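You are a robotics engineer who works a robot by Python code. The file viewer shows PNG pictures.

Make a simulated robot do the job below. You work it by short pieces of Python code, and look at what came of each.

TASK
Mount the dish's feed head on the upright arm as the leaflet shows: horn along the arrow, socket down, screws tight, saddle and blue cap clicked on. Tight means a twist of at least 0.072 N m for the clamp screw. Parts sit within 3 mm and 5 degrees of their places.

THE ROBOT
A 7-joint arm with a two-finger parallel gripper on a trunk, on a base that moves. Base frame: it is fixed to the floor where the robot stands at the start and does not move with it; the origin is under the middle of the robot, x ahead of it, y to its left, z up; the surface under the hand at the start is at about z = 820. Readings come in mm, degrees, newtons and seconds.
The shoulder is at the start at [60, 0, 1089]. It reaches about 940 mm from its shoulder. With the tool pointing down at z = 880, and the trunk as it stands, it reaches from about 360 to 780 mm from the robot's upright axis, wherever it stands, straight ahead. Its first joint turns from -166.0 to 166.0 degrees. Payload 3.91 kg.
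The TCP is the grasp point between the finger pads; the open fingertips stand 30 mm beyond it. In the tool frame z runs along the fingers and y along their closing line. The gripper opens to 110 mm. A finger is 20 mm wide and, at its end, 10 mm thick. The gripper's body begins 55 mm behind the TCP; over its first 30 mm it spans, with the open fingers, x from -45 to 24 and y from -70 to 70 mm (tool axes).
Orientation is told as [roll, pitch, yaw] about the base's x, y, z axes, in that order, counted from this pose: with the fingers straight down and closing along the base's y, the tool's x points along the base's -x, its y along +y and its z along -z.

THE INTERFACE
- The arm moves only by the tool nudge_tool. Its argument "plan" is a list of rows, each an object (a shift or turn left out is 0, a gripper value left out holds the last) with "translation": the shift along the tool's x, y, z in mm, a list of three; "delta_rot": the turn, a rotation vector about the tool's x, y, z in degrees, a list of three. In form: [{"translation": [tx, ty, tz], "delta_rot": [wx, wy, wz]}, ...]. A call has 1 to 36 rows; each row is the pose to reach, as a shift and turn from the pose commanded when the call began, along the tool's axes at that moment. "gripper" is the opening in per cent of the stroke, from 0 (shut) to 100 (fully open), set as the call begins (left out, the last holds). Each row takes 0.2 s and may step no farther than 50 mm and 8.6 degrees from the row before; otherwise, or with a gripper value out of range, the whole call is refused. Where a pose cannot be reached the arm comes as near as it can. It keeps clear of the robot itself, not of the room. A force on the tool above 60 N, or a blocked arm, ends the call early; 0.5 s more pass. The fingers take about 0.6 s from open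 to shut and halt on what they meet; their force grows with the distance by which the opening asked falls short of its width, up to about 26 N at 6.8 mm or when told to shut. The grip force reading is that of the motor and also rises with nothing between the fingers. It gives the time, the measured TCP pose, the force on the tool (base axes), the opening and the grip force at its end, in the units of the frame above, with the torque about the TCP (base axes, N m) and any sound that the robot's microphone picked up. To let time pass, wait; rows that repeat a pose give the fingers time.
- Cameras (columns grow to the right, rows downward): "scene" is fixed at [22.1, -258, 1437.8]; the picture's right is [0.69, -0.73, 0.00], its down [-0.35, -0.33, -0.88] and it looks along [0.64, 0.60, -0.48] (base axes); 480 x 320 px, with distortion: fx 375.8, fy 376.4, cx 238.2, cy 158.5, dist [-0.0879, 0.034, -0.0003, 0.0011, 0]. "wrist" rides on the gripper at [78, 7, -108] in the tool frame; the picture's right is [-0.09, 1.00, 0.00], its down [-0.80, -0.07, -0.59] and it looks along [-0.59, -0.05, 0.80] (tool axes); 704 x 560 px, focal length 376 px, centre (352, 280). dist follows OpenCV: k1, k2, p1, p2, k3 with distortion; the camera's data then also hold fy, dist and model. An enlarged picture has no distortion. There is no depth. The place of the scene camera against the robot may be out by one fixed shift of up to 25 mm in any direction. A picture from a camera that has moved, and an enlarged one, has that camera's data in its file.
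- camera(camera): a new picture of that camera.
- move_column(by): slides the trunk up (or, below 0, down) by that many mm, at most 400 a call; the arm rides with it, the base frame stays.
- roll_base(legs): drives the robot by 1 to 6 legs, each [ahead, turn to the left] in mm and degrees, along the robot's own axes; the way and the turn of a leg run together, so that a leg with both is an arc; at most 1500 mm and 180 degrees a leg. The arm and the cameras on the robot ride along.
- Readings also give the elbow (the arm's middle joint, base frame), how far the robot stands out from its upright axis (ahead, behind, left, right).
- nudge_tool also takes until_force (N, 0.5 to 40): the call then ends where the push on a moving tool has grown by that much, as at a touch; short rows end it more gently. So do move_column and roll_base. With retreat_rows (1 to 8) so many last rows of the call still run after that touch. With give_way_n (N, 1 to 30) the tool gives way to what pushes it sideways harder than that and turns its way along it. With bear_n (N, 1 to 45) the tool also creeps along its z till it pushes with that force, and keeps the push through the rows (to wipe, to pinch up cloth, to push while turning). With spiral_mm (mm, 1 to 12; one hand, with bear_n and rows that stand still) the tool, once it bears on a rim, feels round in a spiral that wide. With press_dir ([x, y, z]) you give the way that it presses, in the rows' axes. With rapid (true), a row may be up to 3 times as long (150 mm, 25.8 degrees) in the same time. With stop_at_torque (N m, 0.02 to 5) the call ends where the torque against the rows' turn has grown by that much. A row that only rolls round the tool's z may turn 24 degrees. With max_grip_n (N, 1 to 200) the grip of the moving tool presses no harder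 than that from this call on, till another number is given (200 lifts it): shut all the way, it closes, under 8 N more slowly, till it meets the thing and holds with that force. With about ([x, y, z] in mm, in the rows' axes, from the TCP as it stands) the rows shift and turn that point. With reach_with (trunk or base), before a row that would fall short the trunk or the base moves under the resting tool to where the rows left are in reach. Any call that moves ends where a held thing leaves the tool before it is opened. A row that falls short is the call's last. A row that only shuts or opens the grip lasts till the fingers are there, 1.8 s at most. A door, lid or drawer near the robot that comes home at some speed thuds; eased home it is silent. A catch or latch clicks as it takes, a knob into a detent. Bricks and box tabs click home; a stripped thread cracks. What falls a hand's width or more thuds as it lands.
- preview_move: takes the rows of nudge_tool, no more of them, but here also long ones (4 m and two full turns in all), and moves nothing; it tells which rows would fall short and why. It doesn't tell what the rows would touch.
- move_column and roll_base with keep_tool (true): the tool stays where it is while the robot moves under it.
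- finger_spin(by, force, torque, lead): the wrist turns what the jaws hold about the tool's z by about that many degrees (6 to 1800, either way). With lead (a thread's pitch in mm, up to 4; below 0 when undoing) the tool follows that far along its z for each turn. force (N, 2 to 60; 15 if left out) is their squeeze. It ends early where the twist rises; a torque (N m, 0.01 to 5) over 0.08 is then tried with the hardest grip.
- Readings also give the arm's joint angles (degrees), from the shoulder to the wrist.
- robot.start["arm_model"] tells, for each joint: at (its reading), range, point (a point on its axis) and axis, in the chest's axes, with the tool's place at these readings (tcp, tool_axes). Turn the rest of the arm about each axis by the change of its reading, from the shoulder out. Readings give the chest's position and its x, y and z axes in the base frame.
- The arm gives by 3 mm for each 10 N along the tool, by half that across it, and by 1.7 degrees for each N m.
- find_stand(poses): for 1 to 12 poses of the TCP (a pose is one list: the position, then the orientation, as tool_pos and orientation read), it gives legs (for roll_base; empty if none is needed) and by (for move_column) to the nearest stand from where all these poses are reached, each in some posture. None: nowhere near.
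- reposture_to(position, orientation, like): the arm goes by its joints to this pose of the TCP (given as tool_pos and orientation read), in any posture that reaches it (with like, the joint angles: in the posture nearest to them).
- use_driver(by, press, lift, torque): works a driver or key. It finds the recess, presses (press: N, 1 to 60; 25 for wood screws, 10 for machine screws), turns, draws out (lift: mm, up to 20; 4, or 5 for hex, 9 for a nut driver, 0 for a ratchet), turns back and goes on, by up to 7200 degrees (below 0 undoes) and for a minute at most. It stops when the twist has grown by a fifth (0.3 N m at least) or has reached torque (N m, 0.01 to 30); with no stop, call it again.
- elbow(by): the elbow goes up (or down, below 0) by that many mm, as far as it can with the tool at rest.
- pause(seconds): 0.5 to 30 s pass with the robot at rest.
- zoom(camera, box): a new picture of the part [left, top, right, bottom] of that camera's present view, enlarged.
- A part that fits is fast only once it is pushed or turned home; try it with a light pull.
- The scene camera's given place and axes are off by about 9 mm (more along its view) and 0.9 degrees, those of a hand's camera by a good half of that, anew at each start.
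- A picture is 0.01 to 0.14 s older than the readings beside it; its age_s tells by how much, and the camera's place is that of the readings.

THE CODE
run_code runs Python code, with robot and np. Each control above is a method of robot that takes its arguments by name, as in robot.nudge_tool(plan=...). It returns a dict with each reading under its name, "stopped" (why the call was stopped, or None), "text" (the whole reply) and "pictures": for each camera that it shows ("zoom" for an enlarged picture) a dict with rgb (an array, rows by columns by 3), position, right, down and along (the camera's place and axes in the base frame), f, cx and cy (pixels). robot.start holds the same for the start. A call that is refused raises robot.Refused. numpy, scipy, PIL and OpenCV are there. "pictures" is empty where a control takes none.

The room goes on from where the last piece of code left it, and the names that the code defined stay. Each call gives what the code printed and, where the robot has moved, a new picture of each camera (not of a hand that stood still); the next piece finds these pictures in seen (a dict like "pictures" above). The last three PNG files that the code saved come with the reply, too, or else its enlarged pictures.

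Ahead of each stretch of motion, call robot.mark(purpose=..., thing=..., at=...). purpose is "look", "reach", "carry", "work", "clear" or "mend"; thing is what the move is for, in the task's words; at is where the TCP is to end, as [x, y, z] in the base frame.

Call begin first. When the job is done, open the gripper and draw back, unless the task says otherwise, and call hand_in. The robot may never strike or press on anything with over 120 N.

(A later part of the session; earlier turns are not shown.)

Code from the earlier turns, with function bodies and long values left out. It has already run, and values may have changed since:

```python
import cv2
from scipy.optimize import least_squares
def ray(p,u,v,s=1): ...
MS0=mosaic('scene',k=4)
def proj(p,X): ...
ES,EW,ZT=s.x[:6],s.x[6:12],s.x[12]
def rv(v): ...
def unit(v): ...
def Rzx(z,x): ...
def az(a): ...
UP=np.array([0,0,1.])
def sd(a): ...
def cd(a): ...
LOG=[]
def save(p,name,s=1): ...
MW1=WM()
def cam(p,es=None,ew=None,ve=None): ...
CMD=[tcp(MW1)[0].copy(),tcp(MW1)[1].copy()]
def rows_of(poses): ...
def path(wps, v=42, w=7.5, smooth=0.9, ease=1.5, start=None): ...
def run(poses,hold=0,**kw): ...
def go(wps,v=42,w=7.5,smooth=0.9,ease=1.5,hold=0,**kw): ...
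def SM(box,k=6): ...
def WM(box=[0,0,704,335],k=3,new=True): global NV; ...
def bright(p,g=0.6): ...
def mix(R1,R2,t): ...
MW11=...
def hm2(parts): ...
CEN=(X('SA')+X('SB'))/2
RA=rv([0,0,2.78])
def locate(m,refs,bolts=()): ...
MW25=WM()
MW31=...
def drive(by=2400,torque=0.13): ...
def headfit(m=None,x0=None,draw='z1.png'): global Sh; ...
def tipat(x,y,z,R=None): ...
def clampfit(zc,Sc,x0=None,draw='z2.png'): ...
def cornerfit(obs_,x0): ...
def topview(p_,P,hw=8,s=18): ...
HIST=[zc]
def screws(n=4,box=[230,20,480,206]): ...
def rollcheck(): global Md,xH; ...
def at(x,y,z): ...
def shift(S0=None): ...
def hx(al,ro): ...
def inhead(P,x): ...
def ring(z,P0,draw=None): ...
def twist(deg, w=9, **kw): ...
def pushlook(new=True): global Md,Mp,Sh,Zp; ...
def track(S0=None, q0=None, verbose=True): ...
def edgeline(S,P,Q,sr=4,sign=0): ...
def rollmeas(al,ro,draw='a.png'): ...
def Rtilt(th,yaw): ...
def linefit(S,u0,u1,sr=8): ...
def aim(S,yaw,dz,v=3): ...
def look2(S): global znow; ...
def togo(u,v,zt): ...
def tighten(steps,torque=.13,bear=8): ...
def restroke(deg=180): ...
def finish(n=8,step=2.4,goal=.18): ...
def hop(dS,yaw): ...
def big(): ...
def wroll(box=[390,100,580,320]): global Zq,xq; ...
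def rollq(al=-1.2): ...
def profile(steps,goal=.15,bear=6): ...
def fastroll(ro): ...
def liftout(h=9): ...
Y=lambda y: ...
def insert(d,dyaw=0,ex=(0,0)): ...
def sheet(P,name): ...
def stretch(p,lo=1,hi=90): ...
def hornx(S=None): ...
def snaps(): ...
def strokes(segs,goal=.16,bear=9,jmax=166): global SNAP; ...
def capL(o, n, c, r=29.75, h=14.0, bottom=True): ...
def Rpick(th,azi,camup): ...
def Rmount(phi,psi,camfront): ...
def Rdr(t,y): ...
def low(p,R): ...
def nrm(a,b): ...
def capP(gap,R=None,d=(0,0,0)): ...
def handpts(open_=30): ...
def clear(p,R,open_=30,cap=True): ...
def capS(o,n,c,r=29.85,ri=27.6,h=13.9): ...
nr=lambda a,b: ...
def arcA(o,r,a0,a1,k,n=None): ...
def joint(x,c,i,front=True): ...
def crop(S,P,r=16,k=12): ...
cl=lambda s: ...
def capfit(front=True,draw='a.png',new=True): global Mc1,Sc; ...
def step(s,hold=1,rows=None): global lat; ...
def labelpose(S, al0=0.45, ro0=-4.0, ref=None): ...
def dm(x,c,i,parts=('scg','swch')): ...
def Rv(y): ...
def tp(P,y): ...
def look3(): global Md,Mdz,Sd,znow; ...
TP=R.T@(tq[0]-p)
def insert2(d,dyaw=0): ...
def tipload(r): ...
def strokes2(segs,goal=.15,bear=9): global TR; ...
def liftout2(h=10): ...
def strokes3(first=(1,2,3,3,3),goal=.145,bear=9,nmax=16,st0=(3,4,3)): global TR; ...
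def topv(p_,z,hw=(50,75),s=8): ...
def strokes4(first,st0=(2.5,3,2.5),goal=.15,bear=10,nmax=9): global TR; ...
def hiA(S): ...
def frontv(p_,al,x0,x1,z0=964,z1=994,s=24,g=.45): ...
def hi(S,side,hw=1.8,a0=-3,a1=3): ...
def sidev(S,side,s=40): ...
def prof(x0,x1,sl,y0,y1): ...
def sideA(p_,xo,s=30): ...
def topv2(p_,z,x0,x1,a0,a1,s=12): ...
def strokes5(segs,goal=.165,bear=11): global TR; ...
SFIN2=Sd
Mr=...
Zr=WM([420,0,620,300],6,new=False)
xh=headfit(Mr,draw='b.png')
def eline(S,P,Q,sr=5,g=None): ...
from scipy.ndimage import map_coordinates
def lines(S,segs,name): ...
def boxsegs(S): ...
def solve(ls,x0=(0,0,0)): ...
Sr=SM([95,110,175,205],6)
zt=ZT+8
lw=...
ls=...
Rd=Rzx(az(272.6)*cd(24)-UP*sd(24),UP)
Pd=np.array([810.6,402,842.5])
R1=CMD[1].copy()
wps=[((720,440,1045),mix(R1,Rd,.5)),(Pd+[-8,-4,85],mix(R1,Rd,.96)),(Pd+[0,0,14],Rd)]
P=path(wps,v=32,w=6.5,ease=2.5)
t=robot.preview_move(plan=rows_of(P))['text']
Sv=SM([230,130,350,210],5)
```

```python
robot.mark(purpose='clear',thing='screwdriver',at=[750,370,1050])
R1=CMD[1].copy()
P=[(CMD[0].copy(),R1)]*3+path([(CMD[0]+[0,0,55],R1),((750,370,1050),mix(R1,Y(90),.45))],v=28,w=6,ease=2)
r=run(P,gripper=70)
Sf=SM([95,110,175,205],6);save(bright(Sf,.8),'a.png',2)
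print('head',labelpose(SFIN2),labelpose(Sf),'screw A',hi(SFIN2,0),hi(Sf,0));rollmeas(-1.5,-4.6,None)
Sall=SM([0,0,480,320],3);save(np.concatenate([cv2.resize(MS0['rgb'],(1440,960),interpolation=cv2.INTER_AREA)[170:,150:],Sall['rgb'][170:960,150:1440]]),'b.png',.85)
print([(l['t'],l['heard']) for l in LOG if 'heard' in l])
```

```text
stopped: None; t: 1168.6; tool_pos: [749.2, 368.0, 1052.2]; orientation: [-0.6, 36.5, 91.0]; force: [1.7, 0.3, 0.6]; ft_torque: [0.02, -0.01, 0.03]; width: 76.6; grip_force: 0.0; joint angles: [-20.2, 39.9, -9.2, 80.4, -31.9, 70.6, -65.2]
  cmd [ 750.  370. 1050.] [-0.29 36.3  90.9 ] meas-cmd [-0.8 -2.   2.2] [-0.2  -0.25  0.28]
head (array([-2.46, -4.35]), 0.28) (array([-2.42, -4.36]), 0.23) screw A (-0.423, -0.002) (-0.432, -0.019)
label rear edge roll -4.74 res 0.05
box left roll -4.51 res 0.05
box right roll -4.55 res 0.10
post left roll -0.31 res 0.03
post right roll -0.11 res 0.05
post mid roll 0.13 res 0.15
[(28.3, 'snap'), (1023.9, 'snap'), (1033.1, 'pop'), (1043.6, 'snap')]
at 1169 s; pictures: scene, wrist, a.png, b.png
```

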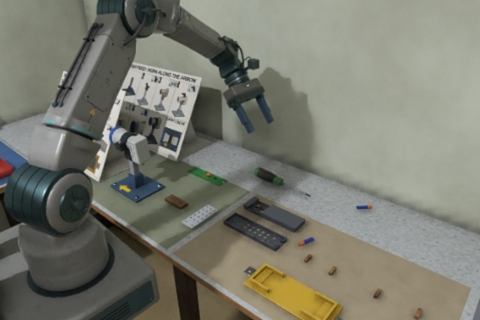

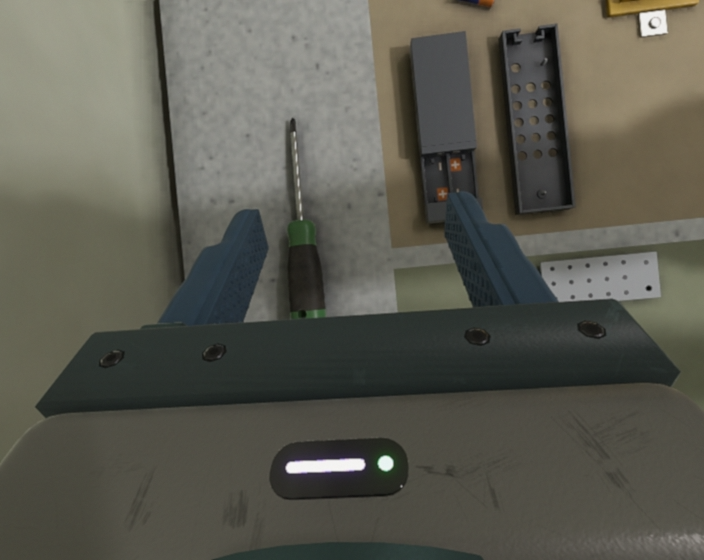

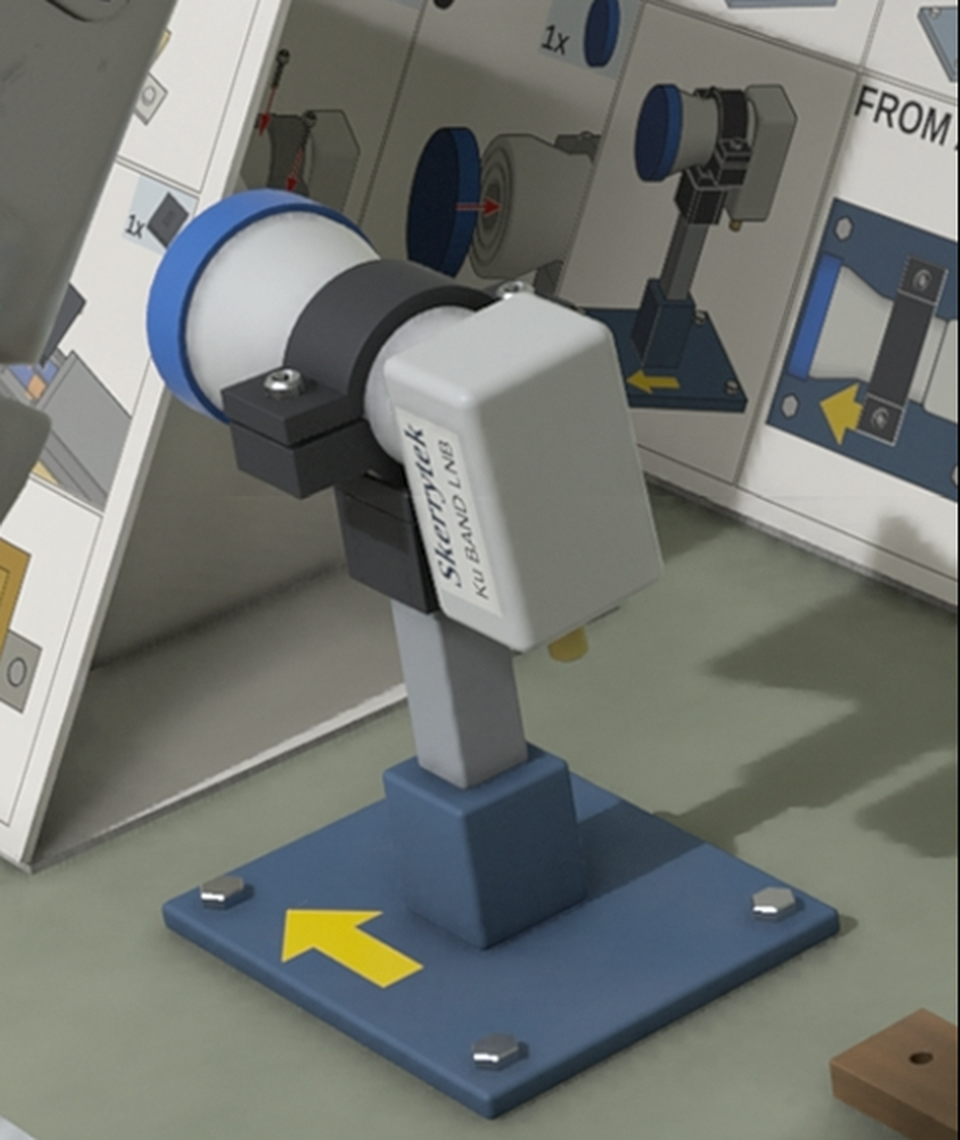

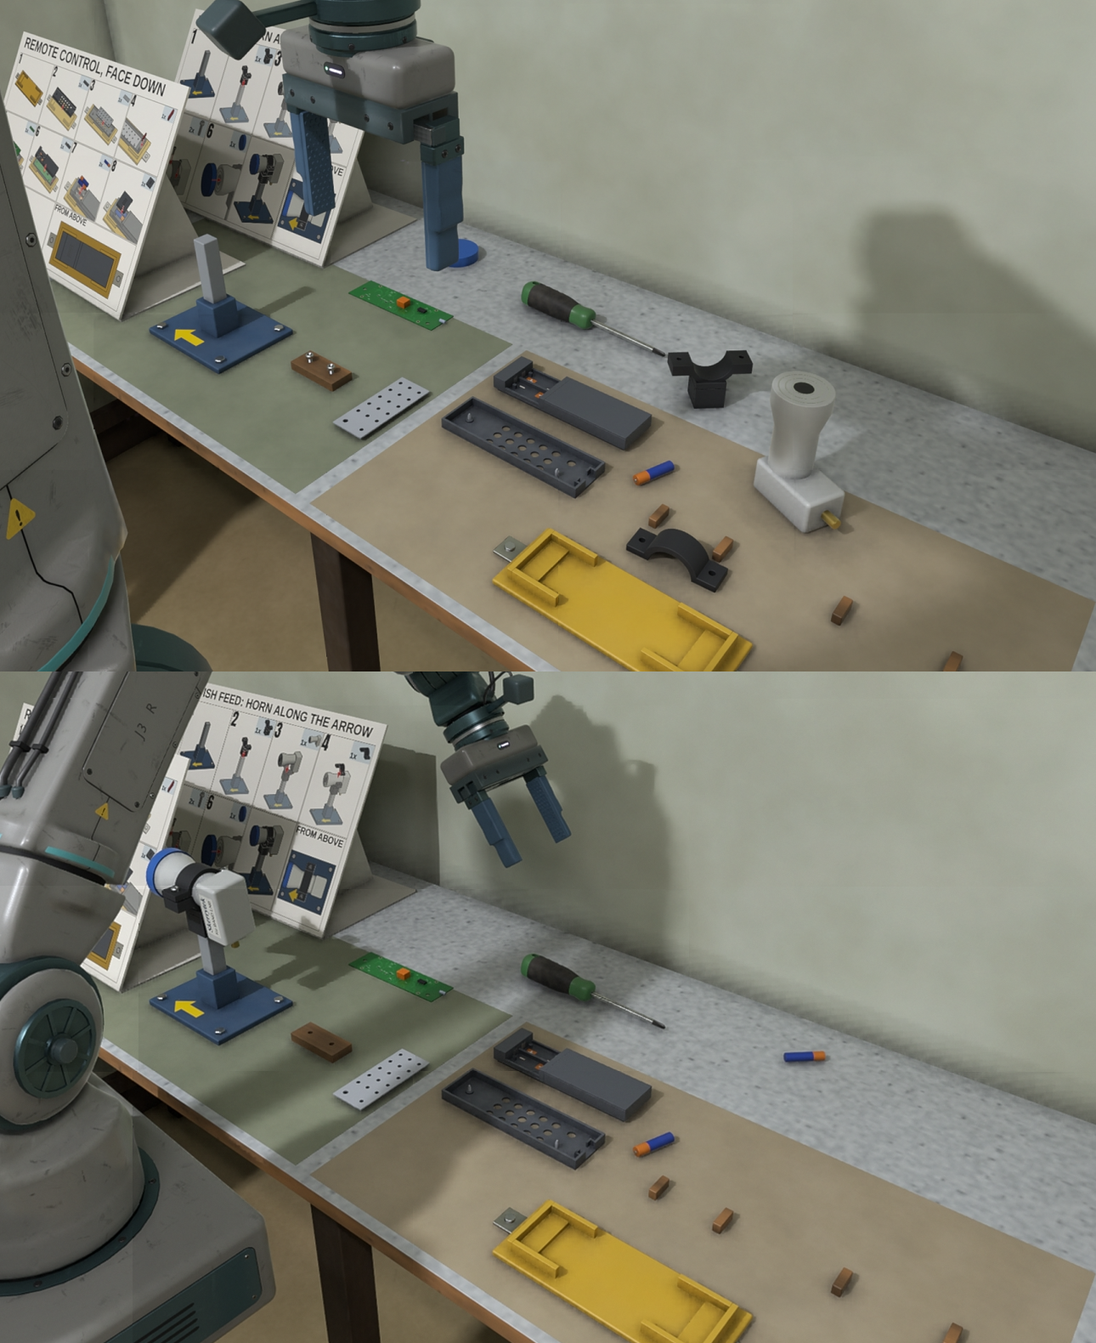

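```python
h=HIST[-2];print(LOG[h['log']]['t'],RA.T@(cam(h)['position']-CEN))
save(topv2(h,979,-50,35,-66,76,10),'a.png')
```

```text
1141.4 [-156.59   12.46  285.5 ]
at 1169 s; pictures: a.png
```

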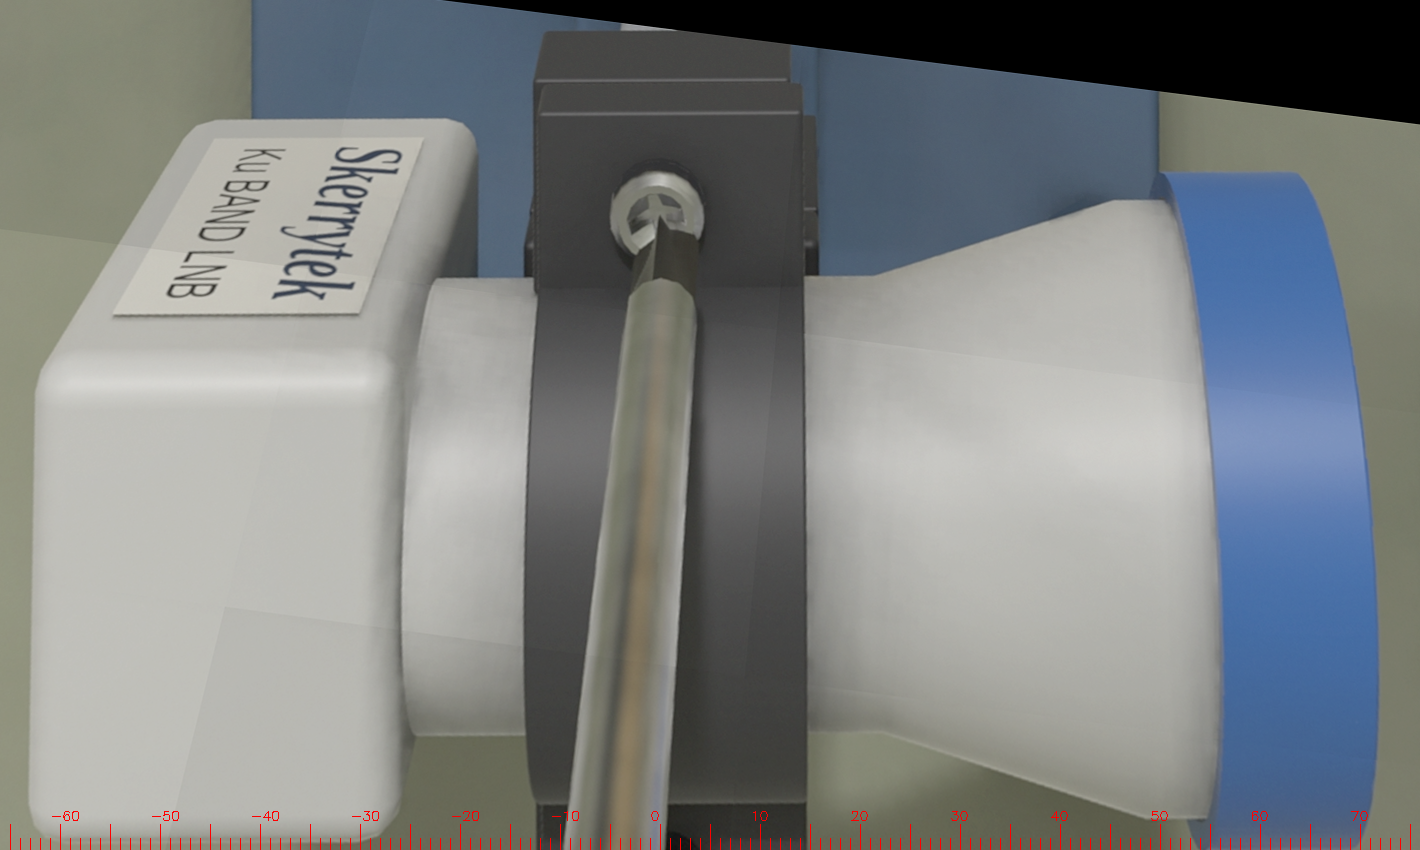

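Request:
hand_in()

```text
Handed in.
```

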